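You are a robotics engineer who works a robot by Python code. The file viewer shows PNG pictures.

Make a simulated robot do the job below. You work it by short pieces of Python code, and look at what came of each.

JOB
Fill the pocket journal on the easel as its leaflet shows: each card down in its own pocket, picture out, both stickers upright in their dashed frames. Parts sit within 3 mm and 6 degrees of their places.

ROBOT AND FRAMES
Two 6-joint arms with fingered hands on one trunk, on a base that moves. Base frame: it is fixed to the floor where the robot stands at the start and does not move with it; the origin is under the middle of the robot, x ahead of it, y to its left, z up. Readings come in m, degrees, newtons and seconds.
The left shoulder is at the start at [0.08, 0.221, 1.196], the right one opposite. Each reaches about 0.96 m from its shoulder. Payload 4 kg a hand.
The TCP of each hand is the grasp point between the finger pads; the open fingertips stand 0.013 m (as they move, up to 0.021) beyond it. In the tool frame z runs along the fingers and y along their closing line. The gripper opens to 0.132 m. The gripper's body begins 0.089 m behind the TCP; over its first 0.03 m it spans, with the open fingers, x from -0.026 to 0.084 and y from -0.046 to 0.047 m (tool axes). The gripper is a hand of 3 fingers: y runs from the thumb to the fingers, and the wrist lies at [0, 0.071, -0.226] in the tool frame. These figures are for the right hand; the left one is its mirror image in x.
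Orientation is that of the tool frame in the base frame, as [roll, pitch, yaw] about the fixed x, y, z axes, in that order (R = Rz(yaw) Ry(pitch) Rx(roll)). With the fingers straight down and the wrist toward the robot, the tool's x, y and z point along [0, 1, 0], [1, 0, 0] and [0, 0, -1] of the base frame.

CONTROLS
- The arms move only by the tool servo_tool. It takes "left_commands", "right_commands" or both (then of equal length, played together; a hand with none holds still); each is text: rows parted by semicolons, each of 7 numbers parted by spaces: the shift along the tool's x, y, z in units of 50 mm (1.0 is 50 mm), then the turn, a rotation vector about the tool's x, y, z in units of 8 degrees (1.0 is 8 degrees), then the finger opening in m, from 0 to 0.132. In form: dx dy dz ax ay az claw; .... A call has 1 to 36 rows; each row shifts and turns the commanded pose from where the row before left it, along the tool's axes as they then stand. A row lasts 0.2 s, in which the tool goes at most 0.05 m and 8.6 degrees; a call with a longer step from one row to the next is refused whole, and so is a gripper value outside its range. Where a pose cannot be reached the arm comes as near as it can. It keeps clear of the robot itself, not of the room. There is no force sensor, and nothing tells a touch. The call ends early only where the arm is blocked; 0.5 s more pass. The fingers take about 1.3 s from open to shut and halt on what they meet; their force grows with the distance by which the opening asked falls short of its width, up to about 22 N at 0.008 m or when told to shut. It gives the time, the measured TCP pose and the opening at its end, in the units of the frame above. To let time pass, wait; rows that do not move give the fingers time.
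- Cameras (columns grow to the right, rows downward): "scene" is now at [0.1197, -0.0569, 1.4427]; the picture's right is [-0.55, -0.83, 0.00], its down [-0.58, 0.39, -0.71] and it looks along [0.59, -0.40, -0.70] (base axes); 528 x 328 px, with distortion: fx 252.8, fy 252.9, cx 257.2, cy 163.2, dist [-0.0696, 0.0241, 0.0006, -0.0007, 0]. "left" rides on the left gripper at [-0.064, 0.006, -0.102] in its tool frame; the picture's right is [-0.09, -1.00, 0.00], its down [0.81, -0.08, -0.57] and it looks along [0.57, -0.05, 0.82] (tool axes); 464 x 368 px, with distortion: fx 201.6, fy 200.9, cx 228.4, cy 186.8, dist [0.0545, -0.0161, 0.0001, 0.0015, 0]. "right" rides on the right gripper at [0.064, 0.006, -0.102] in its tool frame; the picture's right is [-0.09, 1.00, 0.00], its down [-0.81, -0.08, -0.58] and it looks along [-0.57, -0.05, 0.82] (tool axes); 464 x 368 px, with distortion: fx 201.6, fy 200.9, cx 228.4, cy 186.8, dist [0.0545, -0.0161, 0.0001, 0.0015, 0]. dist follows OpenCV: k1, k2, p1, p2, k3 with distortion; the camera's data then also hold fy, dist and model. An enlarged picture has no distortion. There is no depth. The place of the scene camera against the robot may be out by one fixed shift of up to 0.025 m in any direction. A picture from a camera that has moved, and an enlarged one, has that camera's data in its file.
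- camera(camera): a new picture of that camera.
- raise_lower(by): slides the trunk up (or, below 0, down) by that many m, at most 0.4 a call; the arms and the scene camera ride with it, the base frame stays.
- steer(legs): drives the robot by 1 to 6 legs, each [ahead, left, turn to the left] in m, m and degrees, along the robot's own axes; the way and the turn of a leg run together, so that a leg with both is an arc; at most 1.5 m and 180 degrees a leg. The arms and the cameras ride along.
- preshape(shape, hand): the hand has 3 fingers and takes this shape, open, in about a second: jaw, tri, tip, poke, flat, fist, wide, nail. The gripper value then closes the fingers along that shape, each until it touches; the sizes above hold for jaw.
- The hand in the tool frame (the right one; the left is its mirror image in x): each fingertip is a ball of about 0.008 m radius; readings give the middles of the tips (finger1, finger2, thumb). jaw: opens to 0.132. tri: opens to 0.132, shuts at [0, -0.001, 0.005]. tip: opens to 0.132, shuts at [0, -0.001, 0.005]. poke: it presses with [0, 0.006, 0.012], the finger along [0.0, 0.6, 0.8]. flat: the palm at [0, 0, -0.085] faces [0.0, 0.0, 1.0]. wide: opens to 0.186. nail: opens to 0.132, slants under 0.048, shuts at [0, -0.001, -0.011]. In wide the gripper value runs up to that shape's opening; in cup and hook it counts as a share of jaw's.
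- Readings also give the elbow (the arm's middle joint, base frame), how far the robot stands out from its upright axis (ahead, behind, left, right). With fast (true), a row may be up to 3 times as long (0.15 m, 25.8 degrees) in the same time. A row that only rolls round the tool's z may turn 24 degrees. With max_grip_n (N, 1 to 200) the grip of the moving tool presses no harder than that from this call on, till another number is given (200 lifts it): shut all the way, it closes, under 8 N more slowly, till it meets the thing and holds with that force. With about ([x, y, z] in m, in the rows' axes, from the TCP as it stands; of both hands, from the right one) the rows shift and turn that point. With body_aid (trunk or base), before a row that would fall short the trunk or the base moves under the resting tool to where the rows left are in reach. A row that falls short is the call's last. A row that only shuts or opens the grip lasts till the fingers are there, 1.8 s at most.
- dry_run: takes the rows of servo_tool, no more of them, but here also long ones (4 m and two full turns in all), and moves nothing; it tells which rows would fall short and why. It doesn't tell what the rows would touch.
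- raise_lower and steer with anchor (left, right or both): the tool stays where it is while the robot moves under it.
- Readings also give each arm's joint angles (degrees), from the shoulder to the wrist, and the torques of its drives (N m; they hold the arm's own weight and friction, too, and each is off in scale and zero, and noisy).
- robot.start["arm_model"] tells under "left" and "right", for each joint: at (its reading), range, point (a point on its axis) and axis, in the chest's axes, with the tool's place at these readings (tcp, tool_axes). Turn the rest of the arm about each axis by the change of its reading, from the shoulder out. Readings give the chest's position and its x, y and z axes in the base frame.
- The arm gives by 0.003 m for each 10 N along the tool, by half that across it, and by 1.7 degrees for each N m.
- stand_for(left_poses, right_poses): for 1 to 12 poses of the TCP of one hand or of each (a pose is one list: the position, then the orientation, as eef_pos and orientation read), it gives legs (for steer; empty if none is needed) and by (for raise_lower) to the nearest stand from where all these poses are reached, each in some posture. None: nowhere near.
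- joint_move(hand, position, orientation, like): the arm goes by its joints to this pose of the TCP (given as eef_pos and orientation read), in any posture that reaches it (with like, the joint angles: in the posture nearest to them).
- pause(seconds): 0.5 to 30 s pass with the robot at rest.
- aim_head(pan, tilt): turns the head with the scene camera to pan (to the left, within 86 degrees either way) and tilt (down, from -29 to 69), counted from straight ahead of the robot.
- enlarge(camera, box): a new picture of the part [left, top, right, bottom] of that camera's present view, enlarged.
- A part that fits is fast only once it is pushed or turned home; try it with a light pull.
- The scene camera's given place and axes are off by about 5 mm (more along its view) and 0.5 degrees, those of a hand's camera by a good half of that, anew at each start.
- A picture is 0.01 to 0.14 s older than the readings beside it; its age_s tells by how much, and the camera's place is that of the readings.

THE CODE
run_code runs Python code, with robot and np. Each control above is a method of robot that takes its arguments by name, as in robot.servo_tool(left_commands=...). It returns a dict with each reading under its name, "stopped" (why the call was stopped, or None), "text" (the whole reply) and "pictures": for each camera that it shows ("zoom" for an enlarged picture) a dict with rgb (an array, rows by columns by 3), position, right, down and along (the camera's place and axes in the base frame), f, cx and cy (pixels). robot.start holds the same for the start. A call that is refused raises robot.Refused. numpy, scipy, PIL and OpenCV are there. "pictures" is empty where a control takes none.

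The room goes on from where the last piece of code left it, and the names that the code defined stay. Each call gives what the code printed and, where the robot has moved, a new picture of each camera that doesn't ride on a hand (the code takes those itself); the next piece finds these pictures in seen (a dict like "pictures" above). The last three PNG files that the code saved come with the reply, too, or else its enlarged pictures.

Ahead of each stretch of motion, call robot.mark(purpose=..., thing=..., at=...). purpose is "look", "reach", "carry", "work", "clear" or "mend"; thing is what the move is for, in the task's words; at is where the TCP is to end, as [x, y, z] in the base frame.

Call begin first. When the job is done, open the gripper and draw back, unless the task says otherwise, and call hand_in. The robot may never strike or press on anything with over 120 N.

Request:
begin()

```text
The code runs in /workdir/runs/start0.
clock: 0.0
left_eef_pos: [0.6884, 0.4426, 0.6356]
left_orientation: [152.9, -9.4, 92.3]
left_grip_width: 0.1319
left_shape: jaw
left_fingertips: [[-0.0115, 0.0742, 0.0049], [0.0119, 0.0734, 0.0049], [0.0005, -0.075, 0.0038]]
left_joint angles: [17.8, 37.0, 0.0, 50.8, -12.4, -97.6, -15.0]
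left_joint torques: [0.17, 19.81, -0.41, 7.06, -0.17, -0.06, 0.12]
left_elbow: [0.3242, 0.3008, 0.9175]
right_eef_pos: [0.2281, -0.3477, 1.245]
right_orientation: [-179.9, 0.0, 90.0]
right_grip_width: 0.1319
right_shape: jaw
right_fingertips: [[0.012, 0.0733, 0.0051], [-0.0123, 0.0741, 0.0044], [-0.0003, -0.0752, 0.0047]]
right_joint angles: [30.4, 77.4, 0.0, 130.4, 21.0, 114.9, -15.0]
right_joint torques: [-0.23, 16.1, -0.35, -2.18, -0.02, -0.47, 0.21]
right_elbow: [0.4034, -0.4105, 1.1506]
trunk travel left (down, up): [-0.448, 0.392]
robot x, y, heading: [0.0044, -0.0013, -0.1]
stands out: [0.769, 0.29, 0.464, 0.486]
chest position: [0.0039, -0.0001, 1.195]
chest axes: [[1.0, 0.0, -0.0031], [0.0, 1.0, 0.0002], [0.0031, -0.0002, 1.0]]
head pan, tilt: [-33.6, 44.3]
at 0 s; pictures: scene
```

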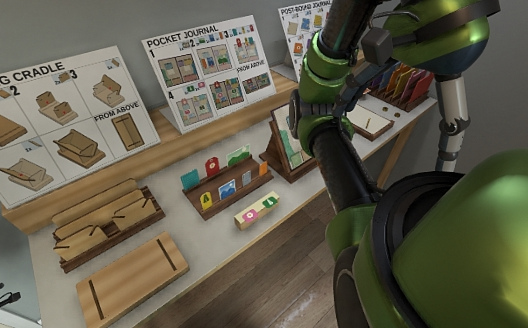

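```python
from PIL import Image
import cv2, json
print(robot.start.keys())
for k,v in robot.start.items():
    if k not in ('pictures','text'): print(k, v)
def save(p,name,scale=1):
    im=Image.fromarray(p['rgb'])
    if scale!=1: im=im.resize((int(im.width*scale),int(im.height*scale)),Image.LANCZOS)
    im.save(name)
r=robot.enlarge(camera='scene',box=[135,10,285,135])
print(r['text']); 
z=r['pictures']['zoom']; print(z['rgb'].shape, {k:v for k,v in z.items() if k!='rgb'})
save(z,'a.png')
r=robot.enlarge(camera='scene',box=[170,100,330,240])
save(r['pictures']['zoom'],'b.png')
```

```text
dict_keys(['stopped', 'text', 'clock', 'left_eef_pos', 'left_orientation', 'left_grip_width', 'left_shape', 'left_fingertips', 'left_joint angles', 'left_joint torques', 'left_elbow', 'right_eef_pos', 'right_orientation', 'right_grip_width', 'right_shape', 'right_fingertips', 'right_joint angles', 'right_joint torques', 'right_elbow', 'trunk travel left (down, up)', 'robot x, y, heading', 'stands out', 'chest position', 'chest axes', 'head pan, tilt', 'pictures', 'arm_model'])
stopped None
clock 0.0
left_eef_pos [0.6884, 0.4426, 0.6356]
left_orientation [152.9, -9.4, 92.3]
left_grip_width 0.1319
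left_shape jaw
left_fingertips [[-0.0115, 0.0742, 0.0049], [0.0119, 0.0734, 0.0049], [0.0005, -0.075, 0.0038]]
left_joint angles [17.8, 37.0, 0.0, 50.8, -12.4, -97.6, -15.0]
left_joint torques [0.17, 19.81, -0.41, 7.06, -0.17, -0.06, 0.12]
left_elbow [0.3242, 0.3008, 0.9175]
right_eef_pos [0.2281, -0.3477, 1.245]
right_orientation [-179.9, 0.0, 90.0]
right_grip_width 0.1319
right_shape jaw
right_fingertips [[0.012, 0.0733, 0.0051], [-0.0123, 0.0741, 0.0044], [-0.0003, -0.0752, 0.0047]]
right_joint angles [30.4, 77.4, 0.0, 130.4, 21.0, 114.9, -15.0]
right_joint torques [-0.23, 16.1, -0.35, -2.18, -0.02, -0.47, 0.21]
right_elbow [0.4034, -0.4105, 1.1506]
trunk travel left (down, up) [-0.448, 0.392]
robot x, y, heading [0.0044, -0.0013, -0.1]
stands out [0.769, 0.29, 0.464, 0.486]
chest position [0.0039, -0.0001, 1.195]
chest axes [[1.0, 0.0, -0.0031], [0.0, 1.0, 0.0002], [0.0031, -0.0002, 1.0]]
head pan, tilt [-33.6, 44.3]
arm_model {'left': {'at': [17.78, 36.97, 0.0, 50.84, -12.42, -97.62, -15.01], 'range': [[-107.0, 107.0], [-66.0, 124.0], [0.0, 0.0], [2.0, 147.0], [-164.0, 164.0], [-115.0, 115.0], [-172.0, 172.0]], 'point': [[0.076, 0.2211, 0.1039], [0.0763, 0.2211, 0.0003], [0.141, 0.2417, -0.0894], [0.3208, 0.2991, -0.2757], [0.4237, 0.3321, -0.3175], [0.645, 0.403, -0.3257], [0.6294, 0.4136, -0.3931]], 'axis': [[-0.0031, 0.0002, 1.0], [0.3053, -0.9523, 0.0011], [0.0, 0.0, 0.0], [0.3053, -0.9523, 0.0011], [-0.9517, -0.3051, 0.0353], [0.291, -0.9325, -0.2138], [0.2235, -0.1511, 0.9629]], 'slides': [False, False, False, False, False, False, False], 'tcp': [0.6847, 0.4428, -0.5554], 'tool_axes': [[-0.0401, 0.9857, 0.1639], [0.8897, -0.0395, 0.4549], [0.4548, 0.1641, -0.8753]]}, 'right': {'at': [30.44, 77.36, 0.0, 130.41, 21.04, 114.87, -15.05], 'range': [[-107.0, 107.0],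 [-66.0, 124.0], [0.0, 0.0], [2.0, 147.0], [-164.0, 164.0], [-115.0, 115.0], [-172.0, 172.0]], 'point': [[0.076, -0.2206, 0.104], [0.0763, -0.2206, 0.0004], [0.171, -0.2762, -0.0239], [0.3991, -0.4102, -0.0436], [0.3837, -0.4014, 0.0709], [0.2897, -0.3464, 0.2764], [0.2449, -0.3465, 0.2226]], 'axis': [[0.0031, -0.0002, -1.0], [-0.5067, -0.8621, -0.0014], [0.0, 0.0, 0.0], [-0.5067, -0.8621, -0.0014], [-0.4044, 0.2363, 0.8835], [-0.1995, -0.9656, 0.1669], [-0.6398, -0.0007, -0.7686]], 'slides': [False, False, False, False, False, False, False], 'tcp': [0.2199, -0.3466, 0.0505], 'tool_axes': [[0.0, 1.0, -0.0008], [1.0, 0.0, 0.0039], [0.0039, -0.0008, -1.0]]}}
2.52 times; it has an f, cx and cy of its own
(328, 528, 3) {'position': array([ 0.1197, -0.0569,  1.4427]), 'right': array([-0.5534, -0.8329,  0.0015]), 'down': array([-0.5836,  0.3865, -0.7141]), 'along': array([ 0.5942, -0.3961, -0.7   ]), 'f': 635.9, 'cx': 387.0, 'cy': 399.3, 'age_s': 0.021}
at 0 s; pictures: a.png, b.png
```

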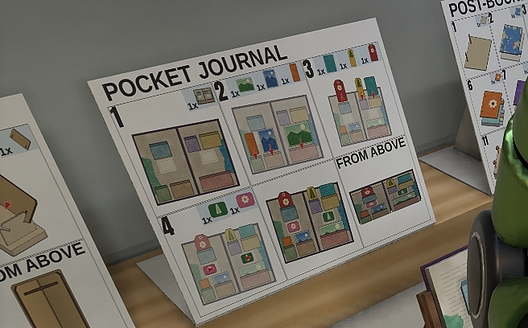

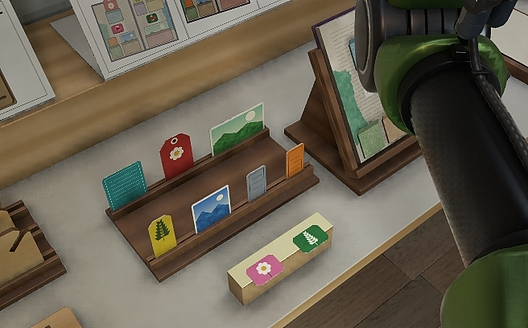

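```python
def zoom(cam,box,name,scale=2):
    r=robot.enlarge(camera=cam,box=box); z=r['pictures']['zoom']; save(z,name,scale); return z
z1=zoom('scene',[150,35,230,85],'a.png')
z2=zoom('scene',[205,25,285,75],'b.png')
z3=zoom('scene',[170,72,270,134],'c.png')
```

```text
at 0 s; pictures: a.png, b.png, c.png
```

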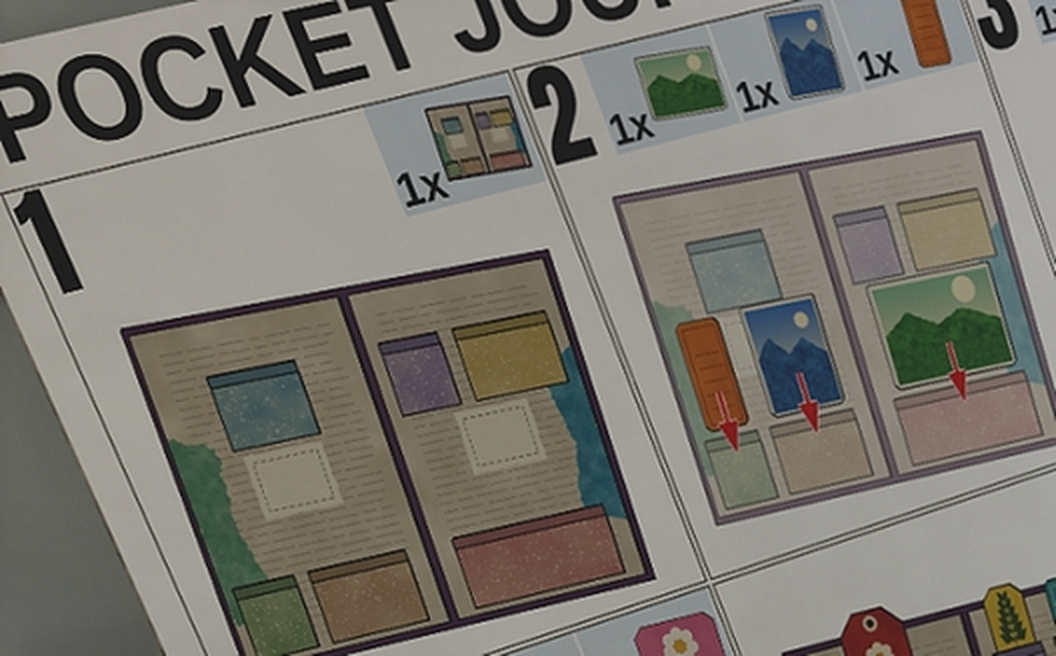

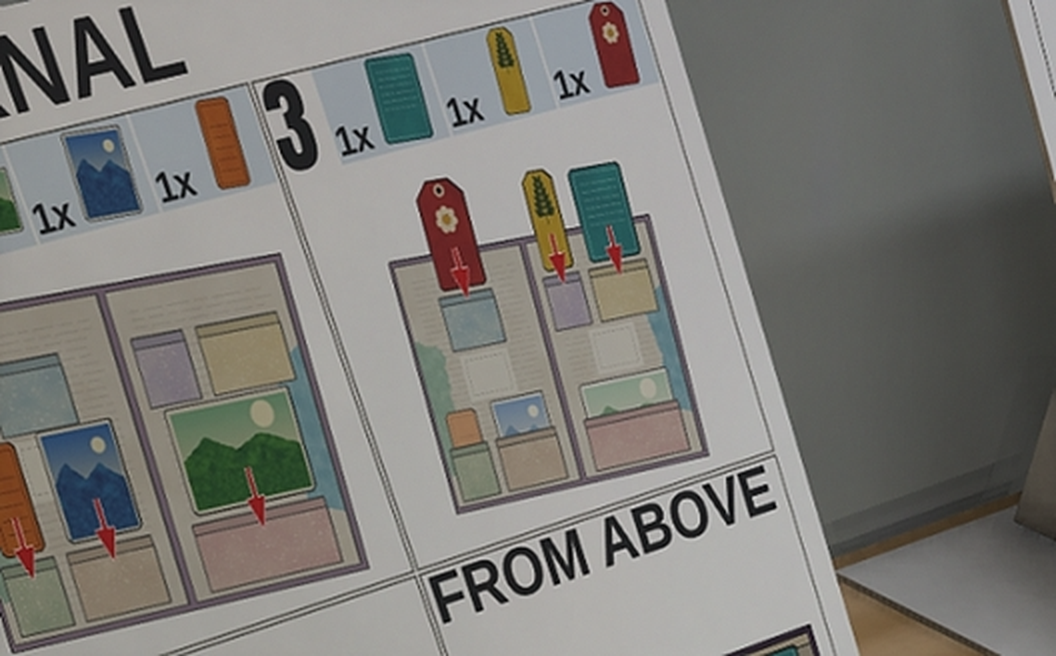

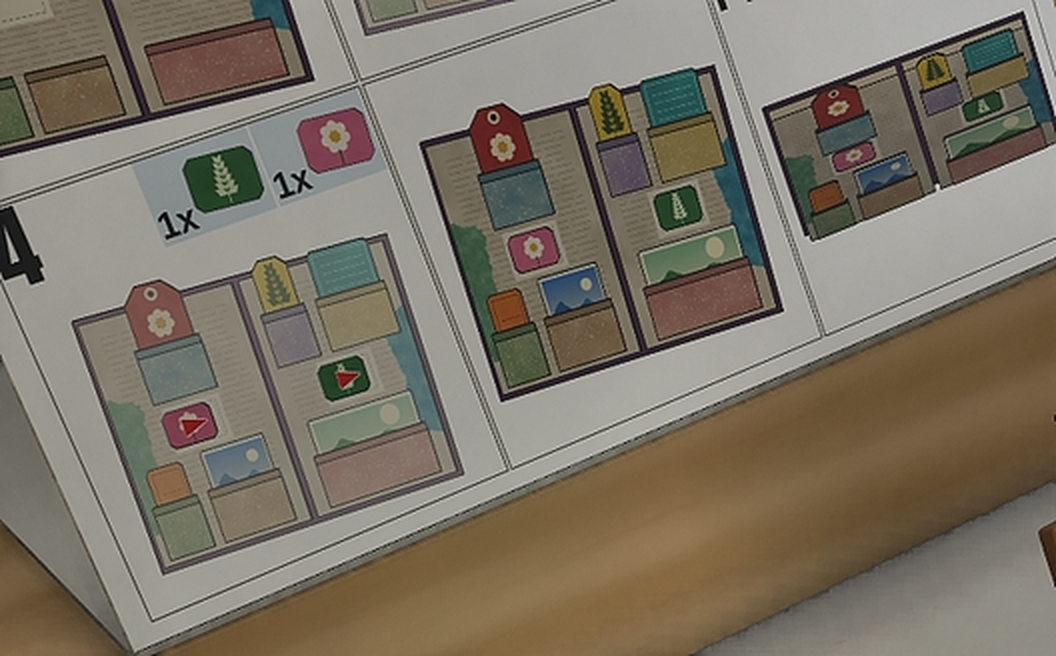

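```python
z1=zoom('scene',[175,135,285,225],'a.png')
r=robot.camera(camera='right'); pr=r['pictures']['right']; save(pr,'b.png',2); print({k:v for k,v in pr.items() if k!='rgb'})
r=robot.camera(camera='left'); pl=r['pictures']['left']; save(pl,'c.png',2); print({k:v for k,v in pl.items() if k!='rgb'})
print({k:v for k,v in robot.start['pictures']['scene'].items() if k!='rgb'})
```

```text
{'position': array([ 0.2349, -0.2839,  1.3454]), 'right': array([ 0.9956, -0.0934, -0.003 ]), 'down': array([-0.0745, -0.8145,  0.5753]), 'along': array([-0.0562, -0.5726, -0.8179]), 'f': 201.6, 'cx': 228.4, 'cy': 186.8, 'fy': 200.9, 'dist': array([ 0.0545, -0.0161,  0.0001,  0.0015,  0.    ]), 'model': 'radial', 'age_s': 0.042}
{'position': array([0.6502, 0.3632, 0.717 ]), 'right': array([-0.8844, -0.0517, -0.4638]), 'down': array([-0.3585,  0.7116,  0.6043]), 'along': array([ 0.2988,  0.7007, -0.6478]), 'f': 201.6, 'cx': 228.4, 'cy': 186.8, 'fy': 200.9, 'dist': array([ 0.0545, -0.0161,  0.0001,  0.0015,  0.    ]), 'model': 'radial', 'age_s': 0.027}
{'position': array([ 0.1197, -0.0569,  1.4427]), 'right': array([-0.5534, -0.8329,  0.0015]), 'down': array([-0.5836,  0.3865, -0.7141]), 'along': array([ 0.5942, -0.3961, -0.7   ]), 'f': 252.8, 'cx': 257.2, 'cy': 163.2, 'fy': 252.9, 'dist': array([-0.0696,  0.0241,  0.0006, -0.0007,  0.    ]), 'model': 'radial', 'age_s': 0.021}
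at 0 s; pictures: a.png, b.png, c.png
```

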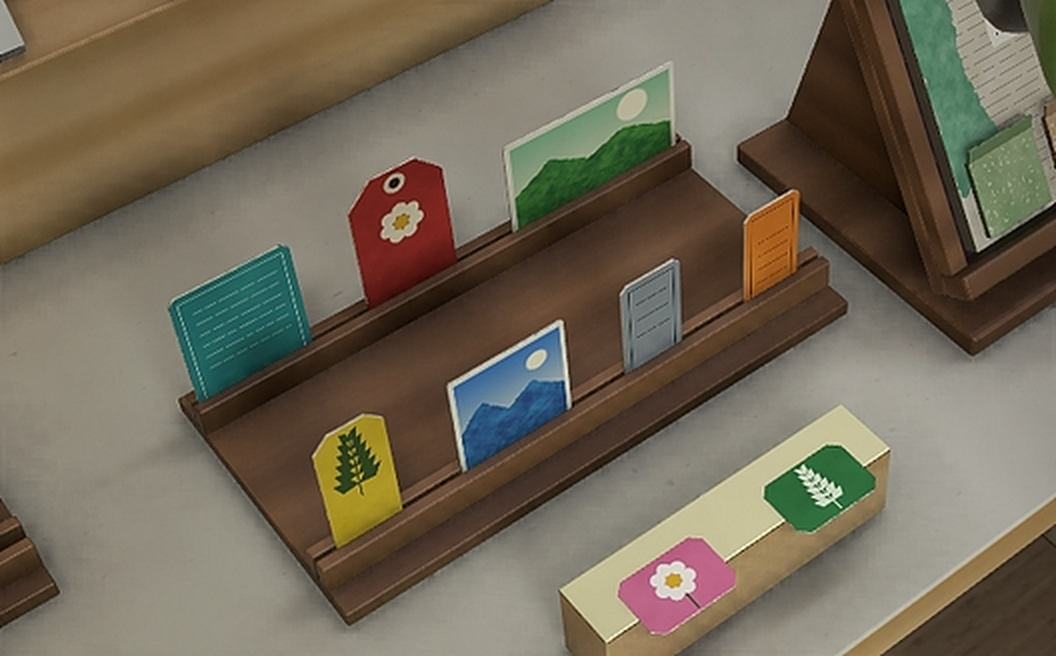

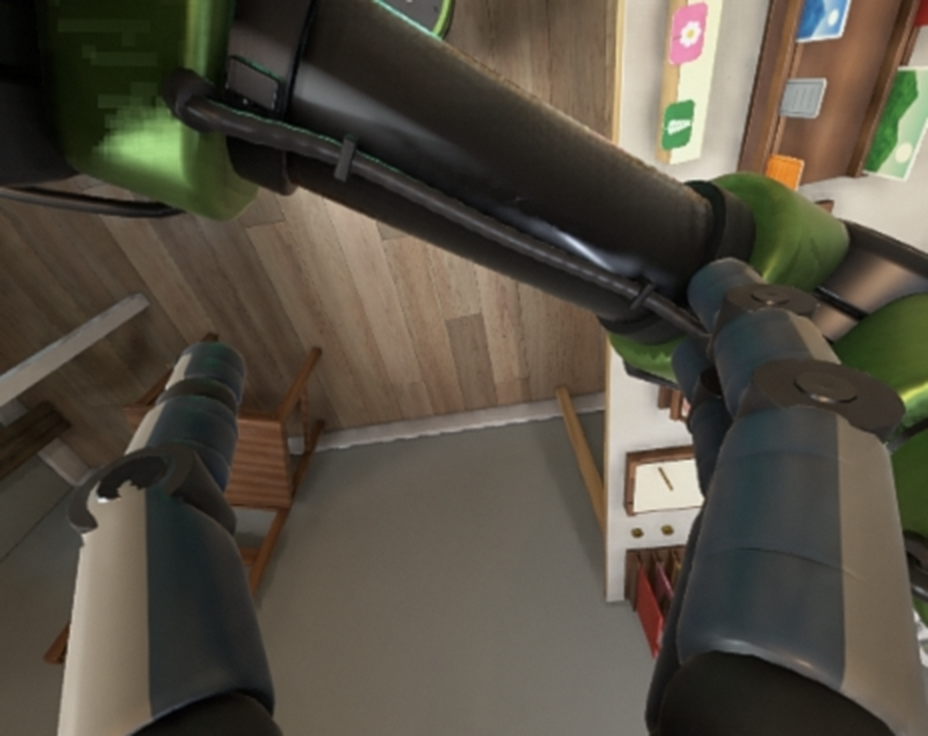

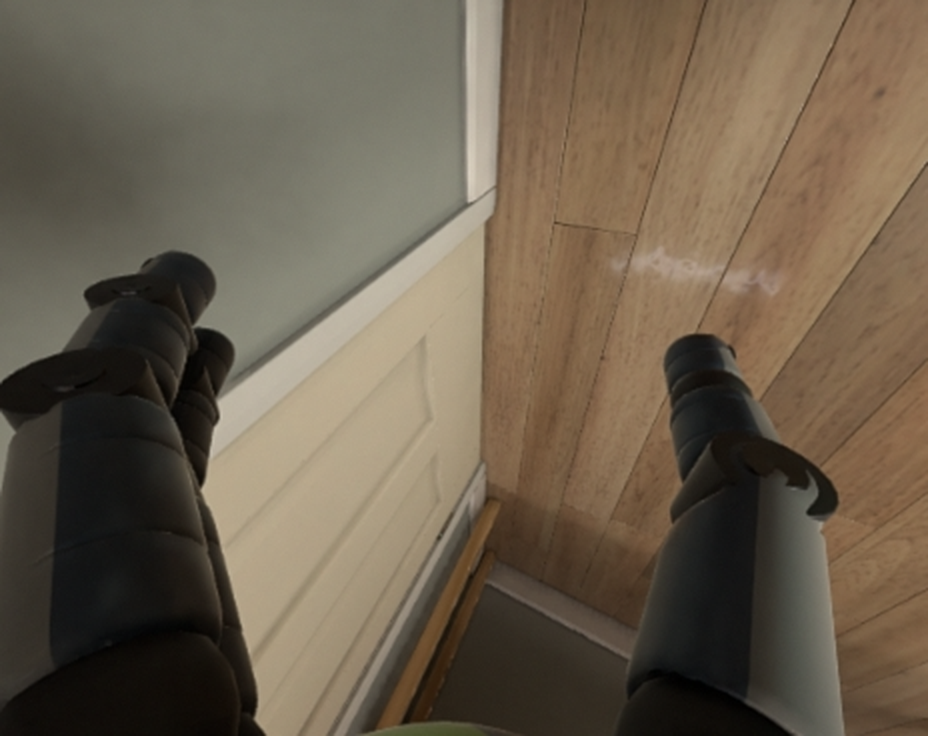

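```python
from scipy.spatial.transform import Rotation as Rot
np.set_printoptions(precision=4,suppress=True)
def ray(p,u,v):
    fy=p.get('fy',p['f'])
    if 'dist' in p:
        K=np.array([[p['f'],0,p['cx']],[0,fy,p['cy']],[0,0,1]])
        x,y=cv2.undistortPointsIter(np.array([[[u,v]]],float),K,np.array(p['dist']),None,None,(3,50,1e-9)).ravel()
    else: x,y=(u-p['cx'])/p['f'],(v-p['cy'])/fy
    d=x*p['right']+y*p['down']+p['along']
    return np.array(p['position']),d/np.linalg.norm(d)
def proj(p,X):
    X=np.atleast_2d(X)-p['position']
    c=np.stack([X@p['right'],X@p['down'],X@p['along']],1)
    fy=p.get('fy',p['f'])
    K=np.array([[p['f'],0,p['cx']],[0,fy,p['cy']],[0,0,1]])
    return cv2.projectPoints(c,np.zeros(3),np.zeros(3),K,np.array(p.get('dist',np.zeros(5)),float))[0].reshape(-1,2)
def tri(*rays):
    A=np.zeros((3,3));b=np.zeros(3)
    for o,d in rays:
        M=np.eye(3)-np.outer(d,d);A+=M;b+=M@o
    X=np.linalg.solve(A,b)
    return X,[float(np.linalg.norm(np.cross(X-o,d))) for o,d in rays]
def onplane(p,u,v,P0,n):
    o,d=ray(p,u,v); n=np.array(n,float); return o+d*((np.array(P0)-o)@n)/(d@n)
def onz(p,u,v,z): return onplane(p,u,v,[0,0,z],[0,0,1])
zs0=z1
zr0=zoom('right',[310,0,464,110],'a.png')
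print(zr0['rgb'].shape)
```

```text
(374, 464, 3)
at 0 s; pictures: a.png
```

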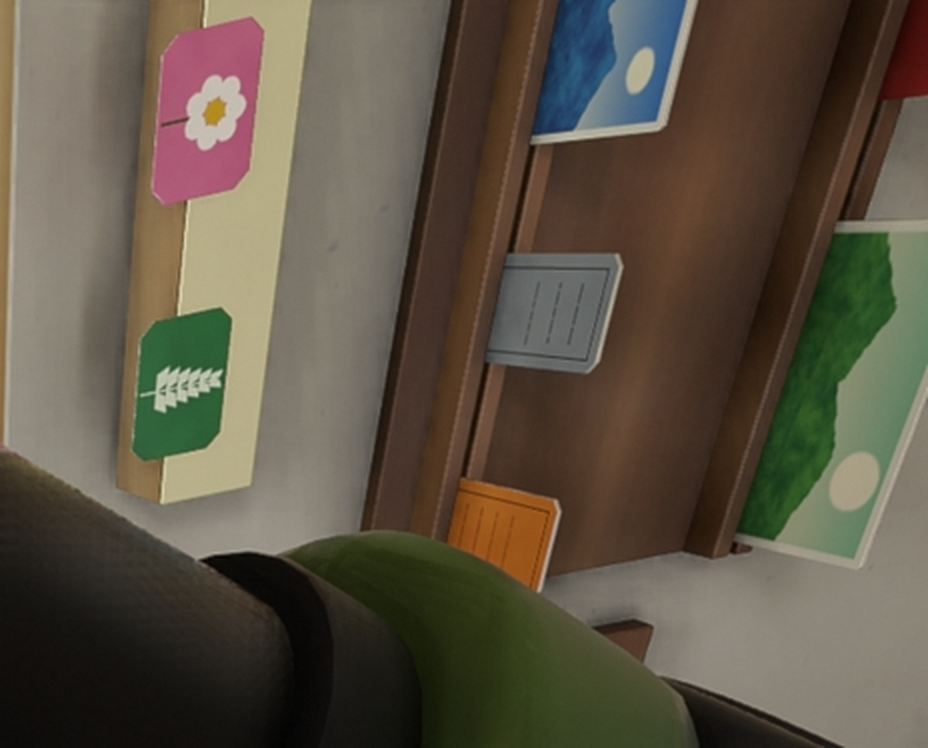

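```python
def R2(p,u,v,s=2): return ray(p,(u+.5)/s-.5,(v+.5)/s-.5)
pairs={'flower':((674,581),(215,111)),'bluesun':((536,359),(640,70)),'greensun':((632,104),(854,481)),'blockFR':((890,449),(161,503)),'blockBR':((840,405),(251,485)),'greenTR':((672,62),(861,567)),'blueTR':((564,320),(665,130)),'blockFRlow':((888,481),(117,488))}
for k,(a,b) in pairs.items():
    print(k,tri(R2(zs0,*a),R2(zr0,*b)))
```

```text
flower (array([ 0.4608, -0.2662,  0.8408]), [0.00703949842316499, 0.007039498423165])
bluesun (array([ 0.5747, -0.2695,  0.8587]), [0.006847526512765355, 0.006847526512765562])
greensun (array([ 0.6983, -0.3907,  0.8509]), [0.006300238635542584, 0.006300238635542516])
blockFR (array([ 0.4661, -0.3754,  0.8407]), [0.007089778325406062, 0.007089778325406105])
blockBR (array([ 0.4984, -0.3734,  0.8371]), [0.007071716353985075, 0.007071716353985284])
greenTR (array([ 0.7036, -0.417 ,  0.8621]), [0.005845992805376158, 0.00584599280537619])
blueTR (array([ 0.5774, -0.2848,  0.8719]), [0.005997210772820002, 0.005997210772819829])
blockFRlow (array([ 0.4546, -0.3689,  0.8345]), [0.009612117691363364, 0.00961211769136355])
at 0 s; pictures: none, as the robot has not moved
```

```python
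s0=robot.start['pictures']['scene']
for k,uv in {'tableLB':(28,236),'tableLmid':(62,327),'front1':(152,327),'front2':(325,188),'easelFL':(292,183),'easelBL':(259,157),'rackFL':(205,220),'rackFR':(273,177),'rackBL':(183,191)}.items():
    print(k,onz(s0,*uv,0.80))
AM=robot.start['arm_model']
def fk(hand,q,full=False):
    m=AM[hand]; T=np.eye(4); pts=[]
    for i in range(7):
        p=np.array(m['point'][i]); pts.append(T[:3,:3]@p+T[:3,3])
        if i==2: continue
        a=np.array(m['axis'][i]);a/=np.linalg.norm(a)
        R=Rot.from_rotvec(a*np.radians(q[i]-m['at'][i])).as_matrix()
        Ti=np.eye(4);Ti[:3,:3]=R;Ti[:3,3]=p-R@p;T=T@Ti
    A=np.array(m['tool_axes']).T; U,_,Vt=np.linalg.svd(A);A=U@Vt
    P=T[:3,:3]@np.array(m['tcp'])+T[:3,3]; R=T[:3,:3]@A
    return (P,R,np.array(pts)) if full else (P,R)
for h in('left','right'):
    P,R,pts=fk(h,[0,0,0,0,0,0,0],True); print(h,P,'\n',R,'\n',pts)
z=zoom('scene',[255,90,335,190],'a.png')
z=zoom('scene',[228,188,288,232],'b.png')
z=zoom('scene',[0,180,240,328],'c.png')
```

```text
tableLB [0.7815 0.3002 0.8   ]
tableLmid [0.4699 0.2354 0.8   ]
front1 [0.3604 0.0634 0.8   ]
front2 [ 0.443  -0.5433  0.8   ]
easelFL [ 0.5212 -0.4656  0.8   ]
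easelBL [ 0.689  -0.4444  0.8   ]
rackFL [ 0.5503 -0.1583  0.8   ]
rackFR [ 0.5787 -0.4284  0.8   ]
rackBL [ 0.6912 -0.1455  0.8   ]
left [ 0.1701  0.2209 -0.9347] 
 [[ 0.0001  0.764   0.6452]
 [ 1.      0.     -0.0001]
 [-0.0001  0.6452 -0.764 ]] 
 [[ 0.076   0.2211  0.1039]
 [ 0.0763  0.2211  0.0003]
 [ 0.0766  0.2211 -0.1122]
 [ 0.1154  0.221  -0.3745]
 [ 0.0778  0.221  -0.4841]
 [ 0.0786  0.2209 -0.7167]
 [ 0.0788  0.221  -0.7866]]
right [ 0.17   -0.2208 -0.9347] 
 [[ 0.0002  0.7641  0.6451]
 [ 1.     -0.0001 -0.0003]
 [-0.0001  0.6451 -0.7641]] 
 [[ 0.076  -0.2206  0.104 ]
 [ 0.0763 -0.2206  0.0004]
 [ 0.0766 -0.2206 -0.1121]
 [ 0.1154 -0.2206 -0.3745]
 [ 0.0778 -0.2207 -0.4841]
 [ 0.0785 -0.2207 -0.7167]
 [ 0.0787 -0.2208 -0.7867]]
at 0 s; pictures: a.png, b.png, c.png
```

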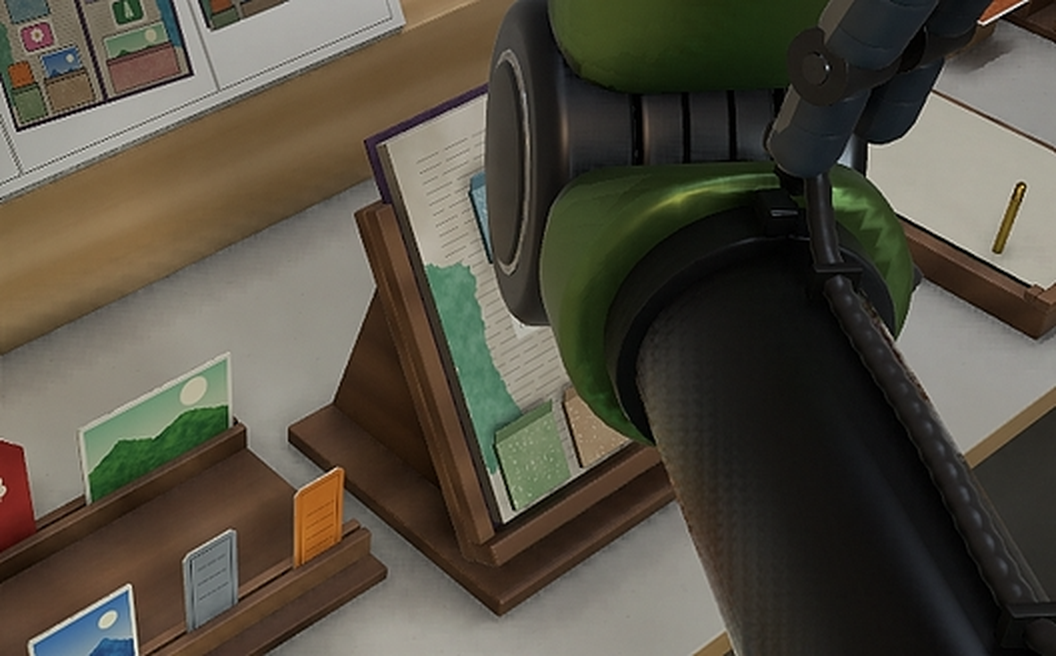

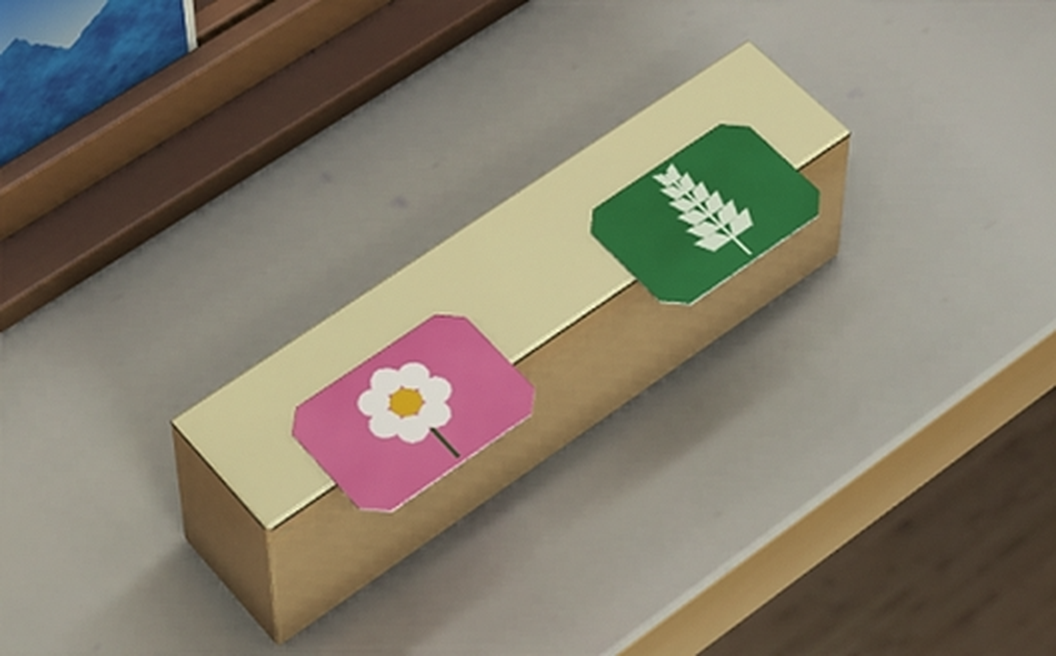

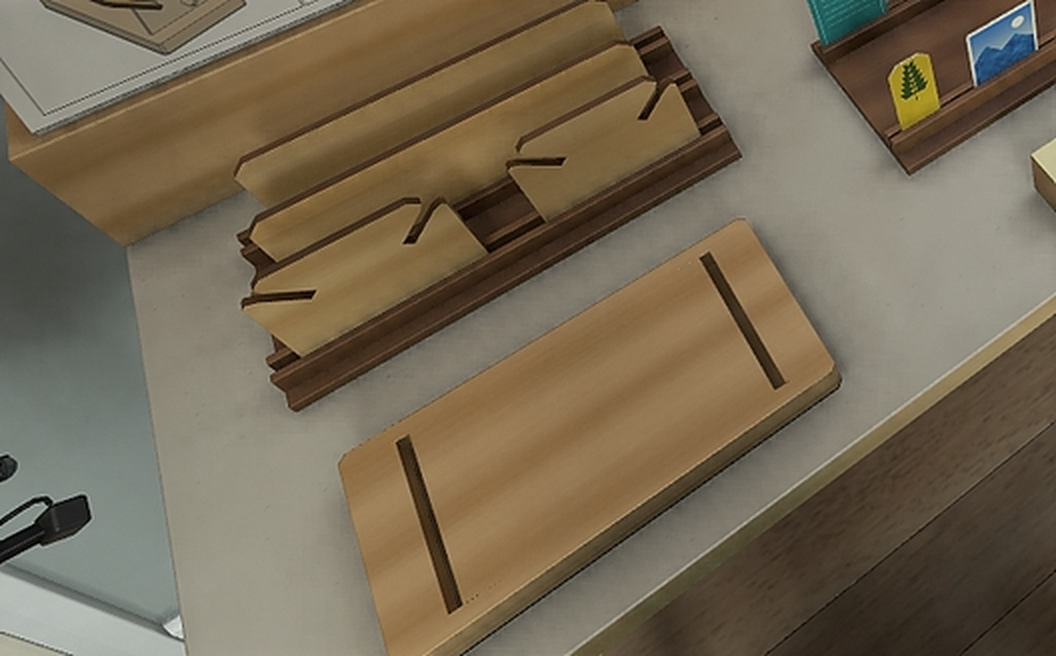

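```python
z=zoom('scene',[284,142,312,172],'a.png')
z=zoom('scene',[222,160,278,200],'b.png')
z=zoom('scene',[178,140,256,192],'c.png')
```

```text
at 0 s; pictures: a.png, b.png, c.png
```

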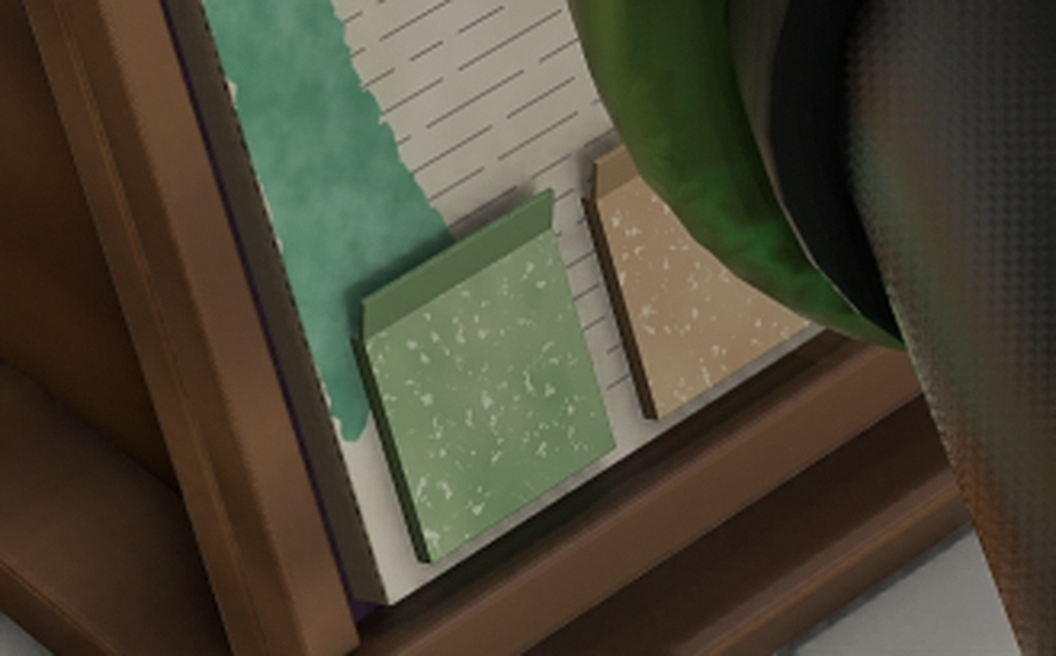

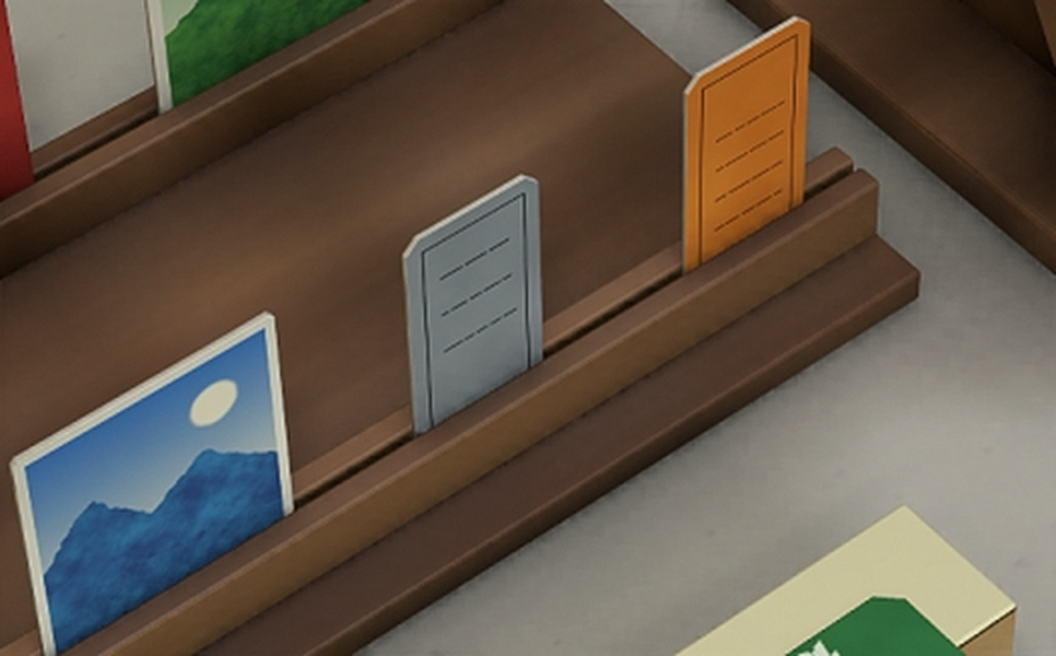

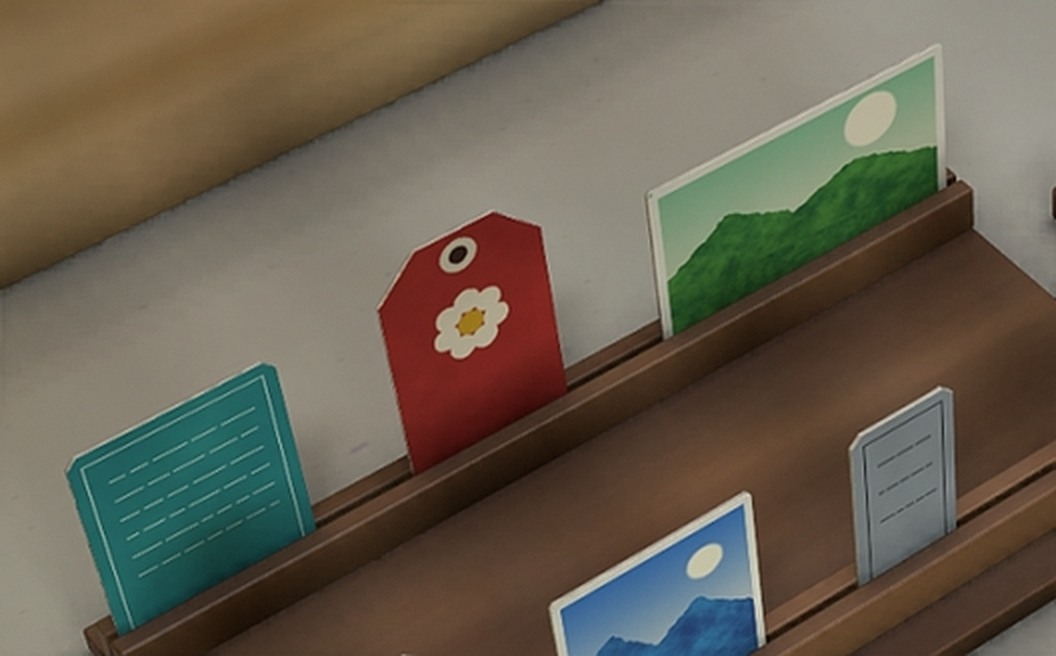

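```python
z=zoom('right',[60,160,140,240],'a.png')
z=zoom('right',[325,120,425,220],'b.png')
z=zoom('scene',[280,0,440,150],'c.png')
```

```text
at 0 s; pictures: a.png, b.png, c.png
```

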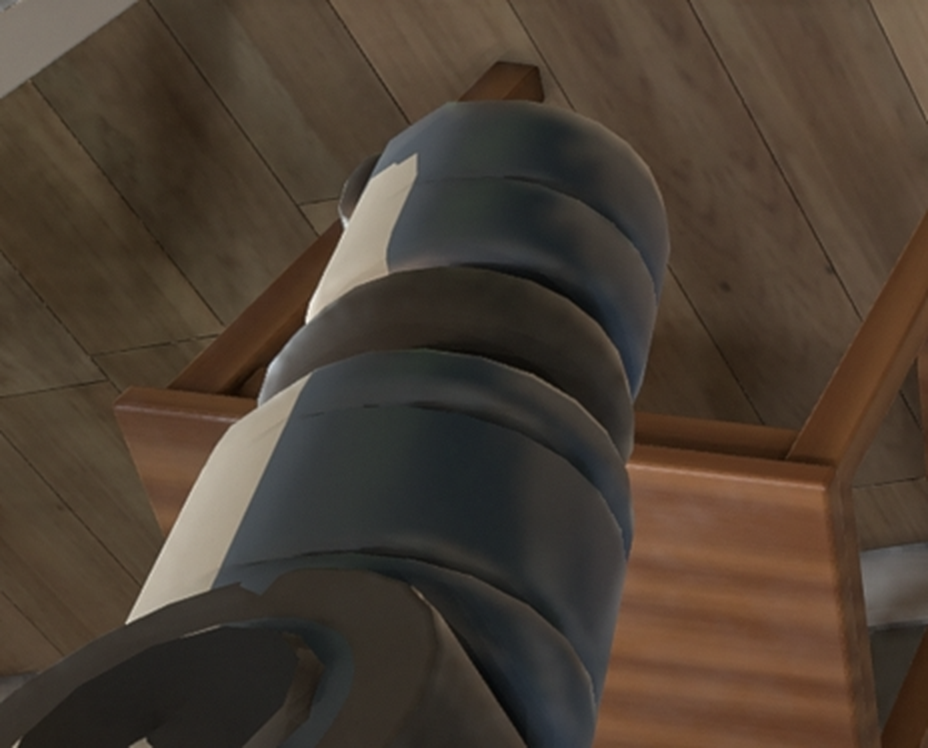

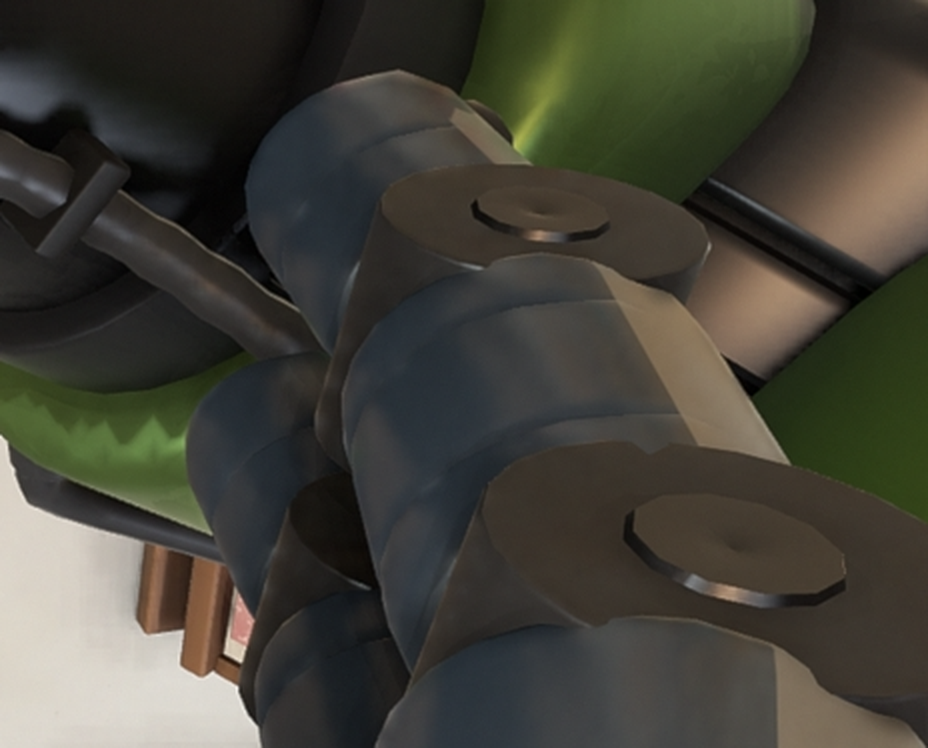

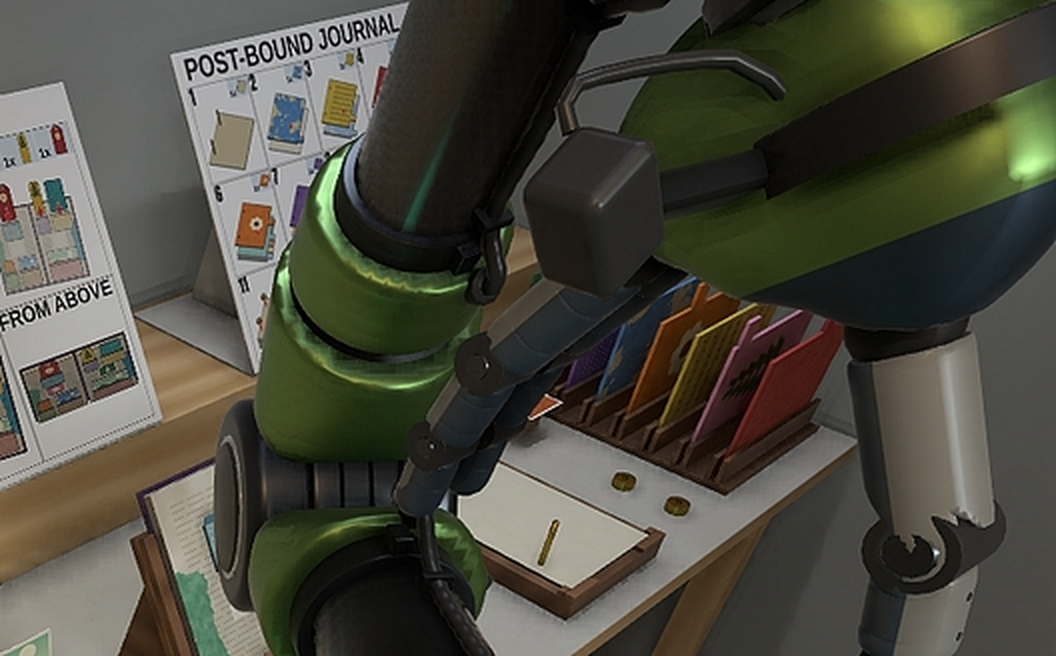

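```python
ze=zoom('scene',[255,90,335,190],'a.png')
def P2(u,v,s=2): return ((u+.5)/s-.5,(v+.5)/s-.5)
a=onz(ze,*P2(499,615),0.80); b=onz(ze,*P2(289,441),0.80); print(a,b,np.degrees(np.arctan2(*(b-a)[[1,0]])))
uu=(b-a)/np.linalg.norm(b-a); vv=np.array([-uu[1],uu[0],0])
for off in (0,-0.01,-0.02):
    p0=onplane(ze,*P2(505,522),a+off*vv,vv); p1=onplane(ze,*P2(385,141),a+off*vv,vv)
    d=p1-p0; print(off,p0,p1,np.linalg.norm(d),np.degrees(np.arctan2(np.hypot(d[0],d[1]),d[2])))
from scipy.optimize import least_squares
def ik(hand,P,R,q0,chest=np.array([0,0,1.195]),yaw=0):
    Rc=Rot.from_euler('z',yaw,degrees=True).as_matrix()
    Pc=Rc.T@(np.array(P)-chest); Rr=Rc.T@R
    idx=[0,1,3,4,5,6]; rg=np.array(AM[hand]['range'])[idx]
    def f(x):
        q=np.zeros(7);q[idx]=x;p,r=fk(hand,q)
        return np.r_[p-Pc,0.2*Rot.from_matrix(r@Rr.T).as_rotvec()]
    x0=np.clip(np.array(q0,float)[idx],rg[:,0]+1e-3,rg[:,1]-1e-3)
    s=least_squares(f,x0,bounds=(rg[:,0],rg[:,1]),max_nfev=60)
    q=np.zeros(7);q[idx]=s.x
    return q,np.linalg.norm(s.fun)
def ikall(hand,P,R,**k):
    out=[]
    for q5 in(-120,-40,40,120):
        for q6 in(-60,60):
            for q7 in (-100,0,100):
                q,e=ik(hand,P,R,[0,20,0,90,q5,q6,q7],**k)
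                if e<1e-3 and not any(np.abs(q-o).max()<2 for o in out): out.append(q)
    return out
def frame(y,z):
    z=np.array(z,float);z/=np.linalg.norm(z);y=np.array(y,float);y-=z*(y@z);y/=np.linalg.norm(y);return np.stack([np.cross(y,z),y,z],1)
# table frame test: base at u=0,v=-0.35
ch=np.array([0,-0.35,1.195])
for nm,P in {'yellow':(0.535,-0.26,0.87),'green':(0.645,-0.46,0.86),'pockL':(0.50,-0.58,0.93),'pockR':(0.57,-0.79,1.08)}.items():
    for g,R in {'A':frame([-1,0,0],[0,0,-1]),'B20':frame([0,-1,0],[np.cos(.35),0,-np.sin(.35)])}.items():
        print(nm,g,[q.round(0).tolist() for q in ikall('right',P,R,chest=ch)])
```

```text
[ 0.5208 -0.4608  0.8   ] [ 0.6902 -0.4437  0.8   ] 5.7617592713551815
0 [ 0.5254 -0.4603  0.8653] [ 0.6244 -0.4503  1.0331] 0.195143531581063 30.659174047576524
-0.01 [ 0.5346 -0.4694  0.8522] [ 0.6359 -0.4592  1.0239] 0.19955764901972967 30.65917404757655
-0.02 [ 0.5438 -0.4785  0.8391] [ 0.6473 -0.4681  1.0146] 0.20397176645839626 30.659174047576542
yellow A [[-39.0, 30.0, 0.0, 103.0, -24.0, -99.0, -152.0], [-39.0, 30.0, 0.0, 103.0, 156.0, 99.0, 28.0]]
yellow B20 [[-44.0, -2.0, 0.0, 120.0, -3.0, -43.0, 107.0]]
green A [[-13.0, 31.0, 0.0, 100.0, -8.0, -91.0, -170.0]]
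green B20 [[-6.0, -1.0, 0.0, 117.0, -136.0, 54.0, -117.0], [-6.0, -1.0, 0.0, 117.0, 44.0, -54.0, 63.0]]
pockL A []
pockL B20 [[21.0, -16.0, 0.0, 144.0, -119.0, 79.0, -122.0], [21.0, -16.0, 0.0, 144.0, 61.0, -79.0, 58.0]]
pockR A []
pockR B20 [[46.0, 27.0, 0.0, 124.0, -100.0, 102.0, -107.0], [46.0, 27.0, 0.0, 124.0, 80.0, -102.0, 73.0]]
at 0 s; pictures: a.png
```

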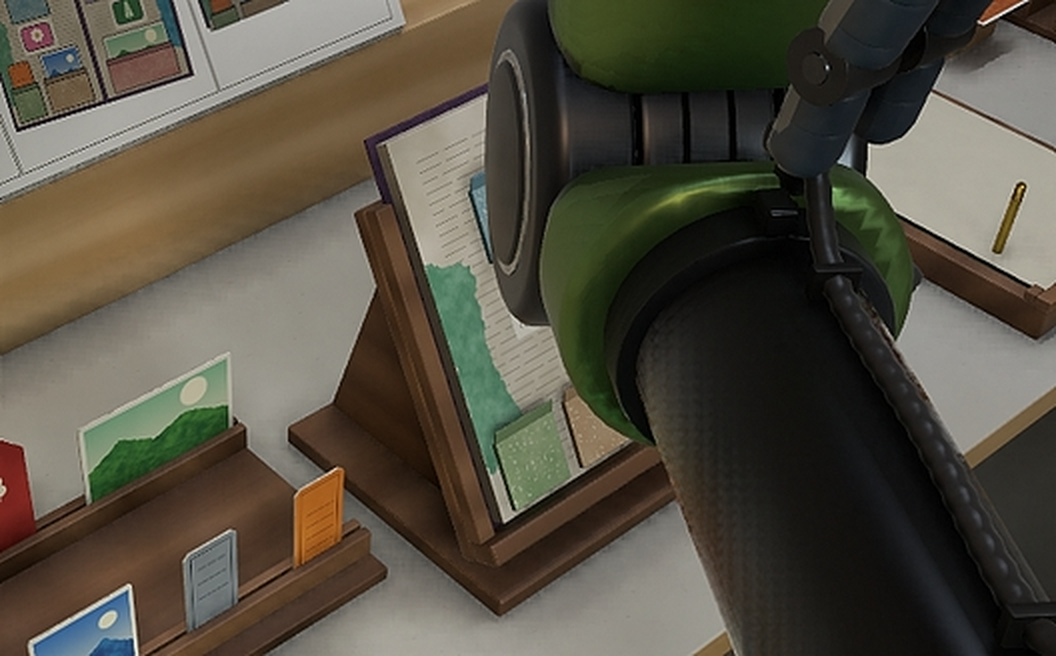

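```python
def sd(a): return np.sin(np.radians(a))
def cd(a): return np.cos(np.radians(a))
def RA(t): return frame([-1,0,0],[-sd(t),0,-cd(t)])   # face pinch from above, thumb behind; t lean back
def RB(p): return frame([0,-1,0],[cd(p),0,-sd(p)])     # edge grip, pitched down p
def RS(p): return frame([0,0,1],[cd(p),0,sd(p)])       # sticker pinch, thumb under
tests=[('yelA',(0.535,-0.26,0.875),RA(0)),('grnA',(0.645,-0.46,0.86),RA(0)),('lowLA',(0.52,-0.58,0.95),RA(8)),('lowRA',(0.52,-0.76,0.95),RA(8)),('upRA',(0.62,-0.79,1.08),RA(22)),
('yelB',(0.535,-0.26,0.86),RB(12)),('lowLB',(0.52,-0.58,0.94),RB(30)),('upRB',(0.6,-0.79,1.07),RB(40)),('stk',(0.41,-0.33,0.84),RS(0)),('stkP',(0.53,-0.74,0.94),RS(20))]
for ch in ([0,-0.38,1.35],[0,-0.38,1.48],[-0.1,-0.38,1.35]):
    print(ch)
    for nm,P,R in tests:
        print('  ',nm,[np.delete(q,2).round(0).astype(int).tolist() for q in ikall('right',P,R,chest=np.array(ch))])
```

```text
[0, -0.38, 1.35]
   yelA [[-41, 23, 87, -26, -79, -141], [-41, 23, 87, 154, 79, 39]]
   grnA [[-16, 23, 85, -11, -69, -164]]
   lowLA []
   lowRA [[21, 16, 112, 11, -98, 163]]
   upRA [[19, 48, 81, 6, -112, 165]]
   yelB [[-49, -2, 87, -62, -9, 161], [-49, -2, 87, 118, 9, -19]]
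   lowLB [[11, -19, 127, -125, 68, -127], [11, -19, 127, 55, -68, 52]]
   upRB [[37, 19, 114, -116, 106, -111], [37, 19, 114, 64, -106, 69]]
   stk [[-69, -13, 98, -49, -71, 79], [-68, -13, 98, 131, 71, -101]]
   stkP [[33, -18, 106, 59, -36, -66], [33, -18, 106, -121, 36, 114]]
[0, -0.38, 1.48]
   yelA [[-41, 22, 67, -29, -60, -130], [-41, 22, 67, 151, 60, 50]]
   grnA [[-16, 22, 63, -14, -48, -158]]
   lowLA []
   lowRA [[22, 9, 98, 11, -78, 159]]
   upRA [[19, 39, 75, 6, -97, 163]]
   yelB [[-49, 7, 52, -159, -23, -101], [-49, 7, 52, 21, 23, 79]]
   lowLB [[11, -19, 105, -115, 57, -149], [11, -19, 105, 65, -57, 31]]
   upRB [[37, 10, 102, -120, 96, -129], [37, 10, 102, 60, -96, 51]]
   stk [[-69, -5, 67, -58, -57, 100], [-69, -5, 67, 122, 57, -80]]
   stkP [[33, -12, 77, -88, 31, 76], [33, -12, 77, 92, -31, -104]]
[-0.1, -0.38, 1.35]
   yelA [[-35, 36, 65, -23, -69, -143], [-35, 36, 65, 157, 69, 37]]
   grnA [[-13, 40, 56, -10, -57, -164]]
   lowLA []
   lowRA [[18, 29, 91, 9, -90, 165]]
   upRA [[16, 65, 46, 5, -94, 165]]
   yelB [[-39, 9, 74, -139, 3, -123], [-39, 9, 74, 41, -3, 56]]
   lowLB [[8, -3, 113, -127, 66, -124], [8, -3, 113, 53, -66, 56]]
   upRB [[30, 30, 96, -121, 98, -115], [30, 30, 96, 59, -98, 65]]
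   stk [[-53, -5, 91, -45, -59, 67], [-53, -5, 91, 135, 59, -113]]
   stkP [[24, -5, 94, 49, -30, -54], [24, -5, 94, -131, 30, 126]]
at 0 s; pictures: none, as the robot has not moved
```

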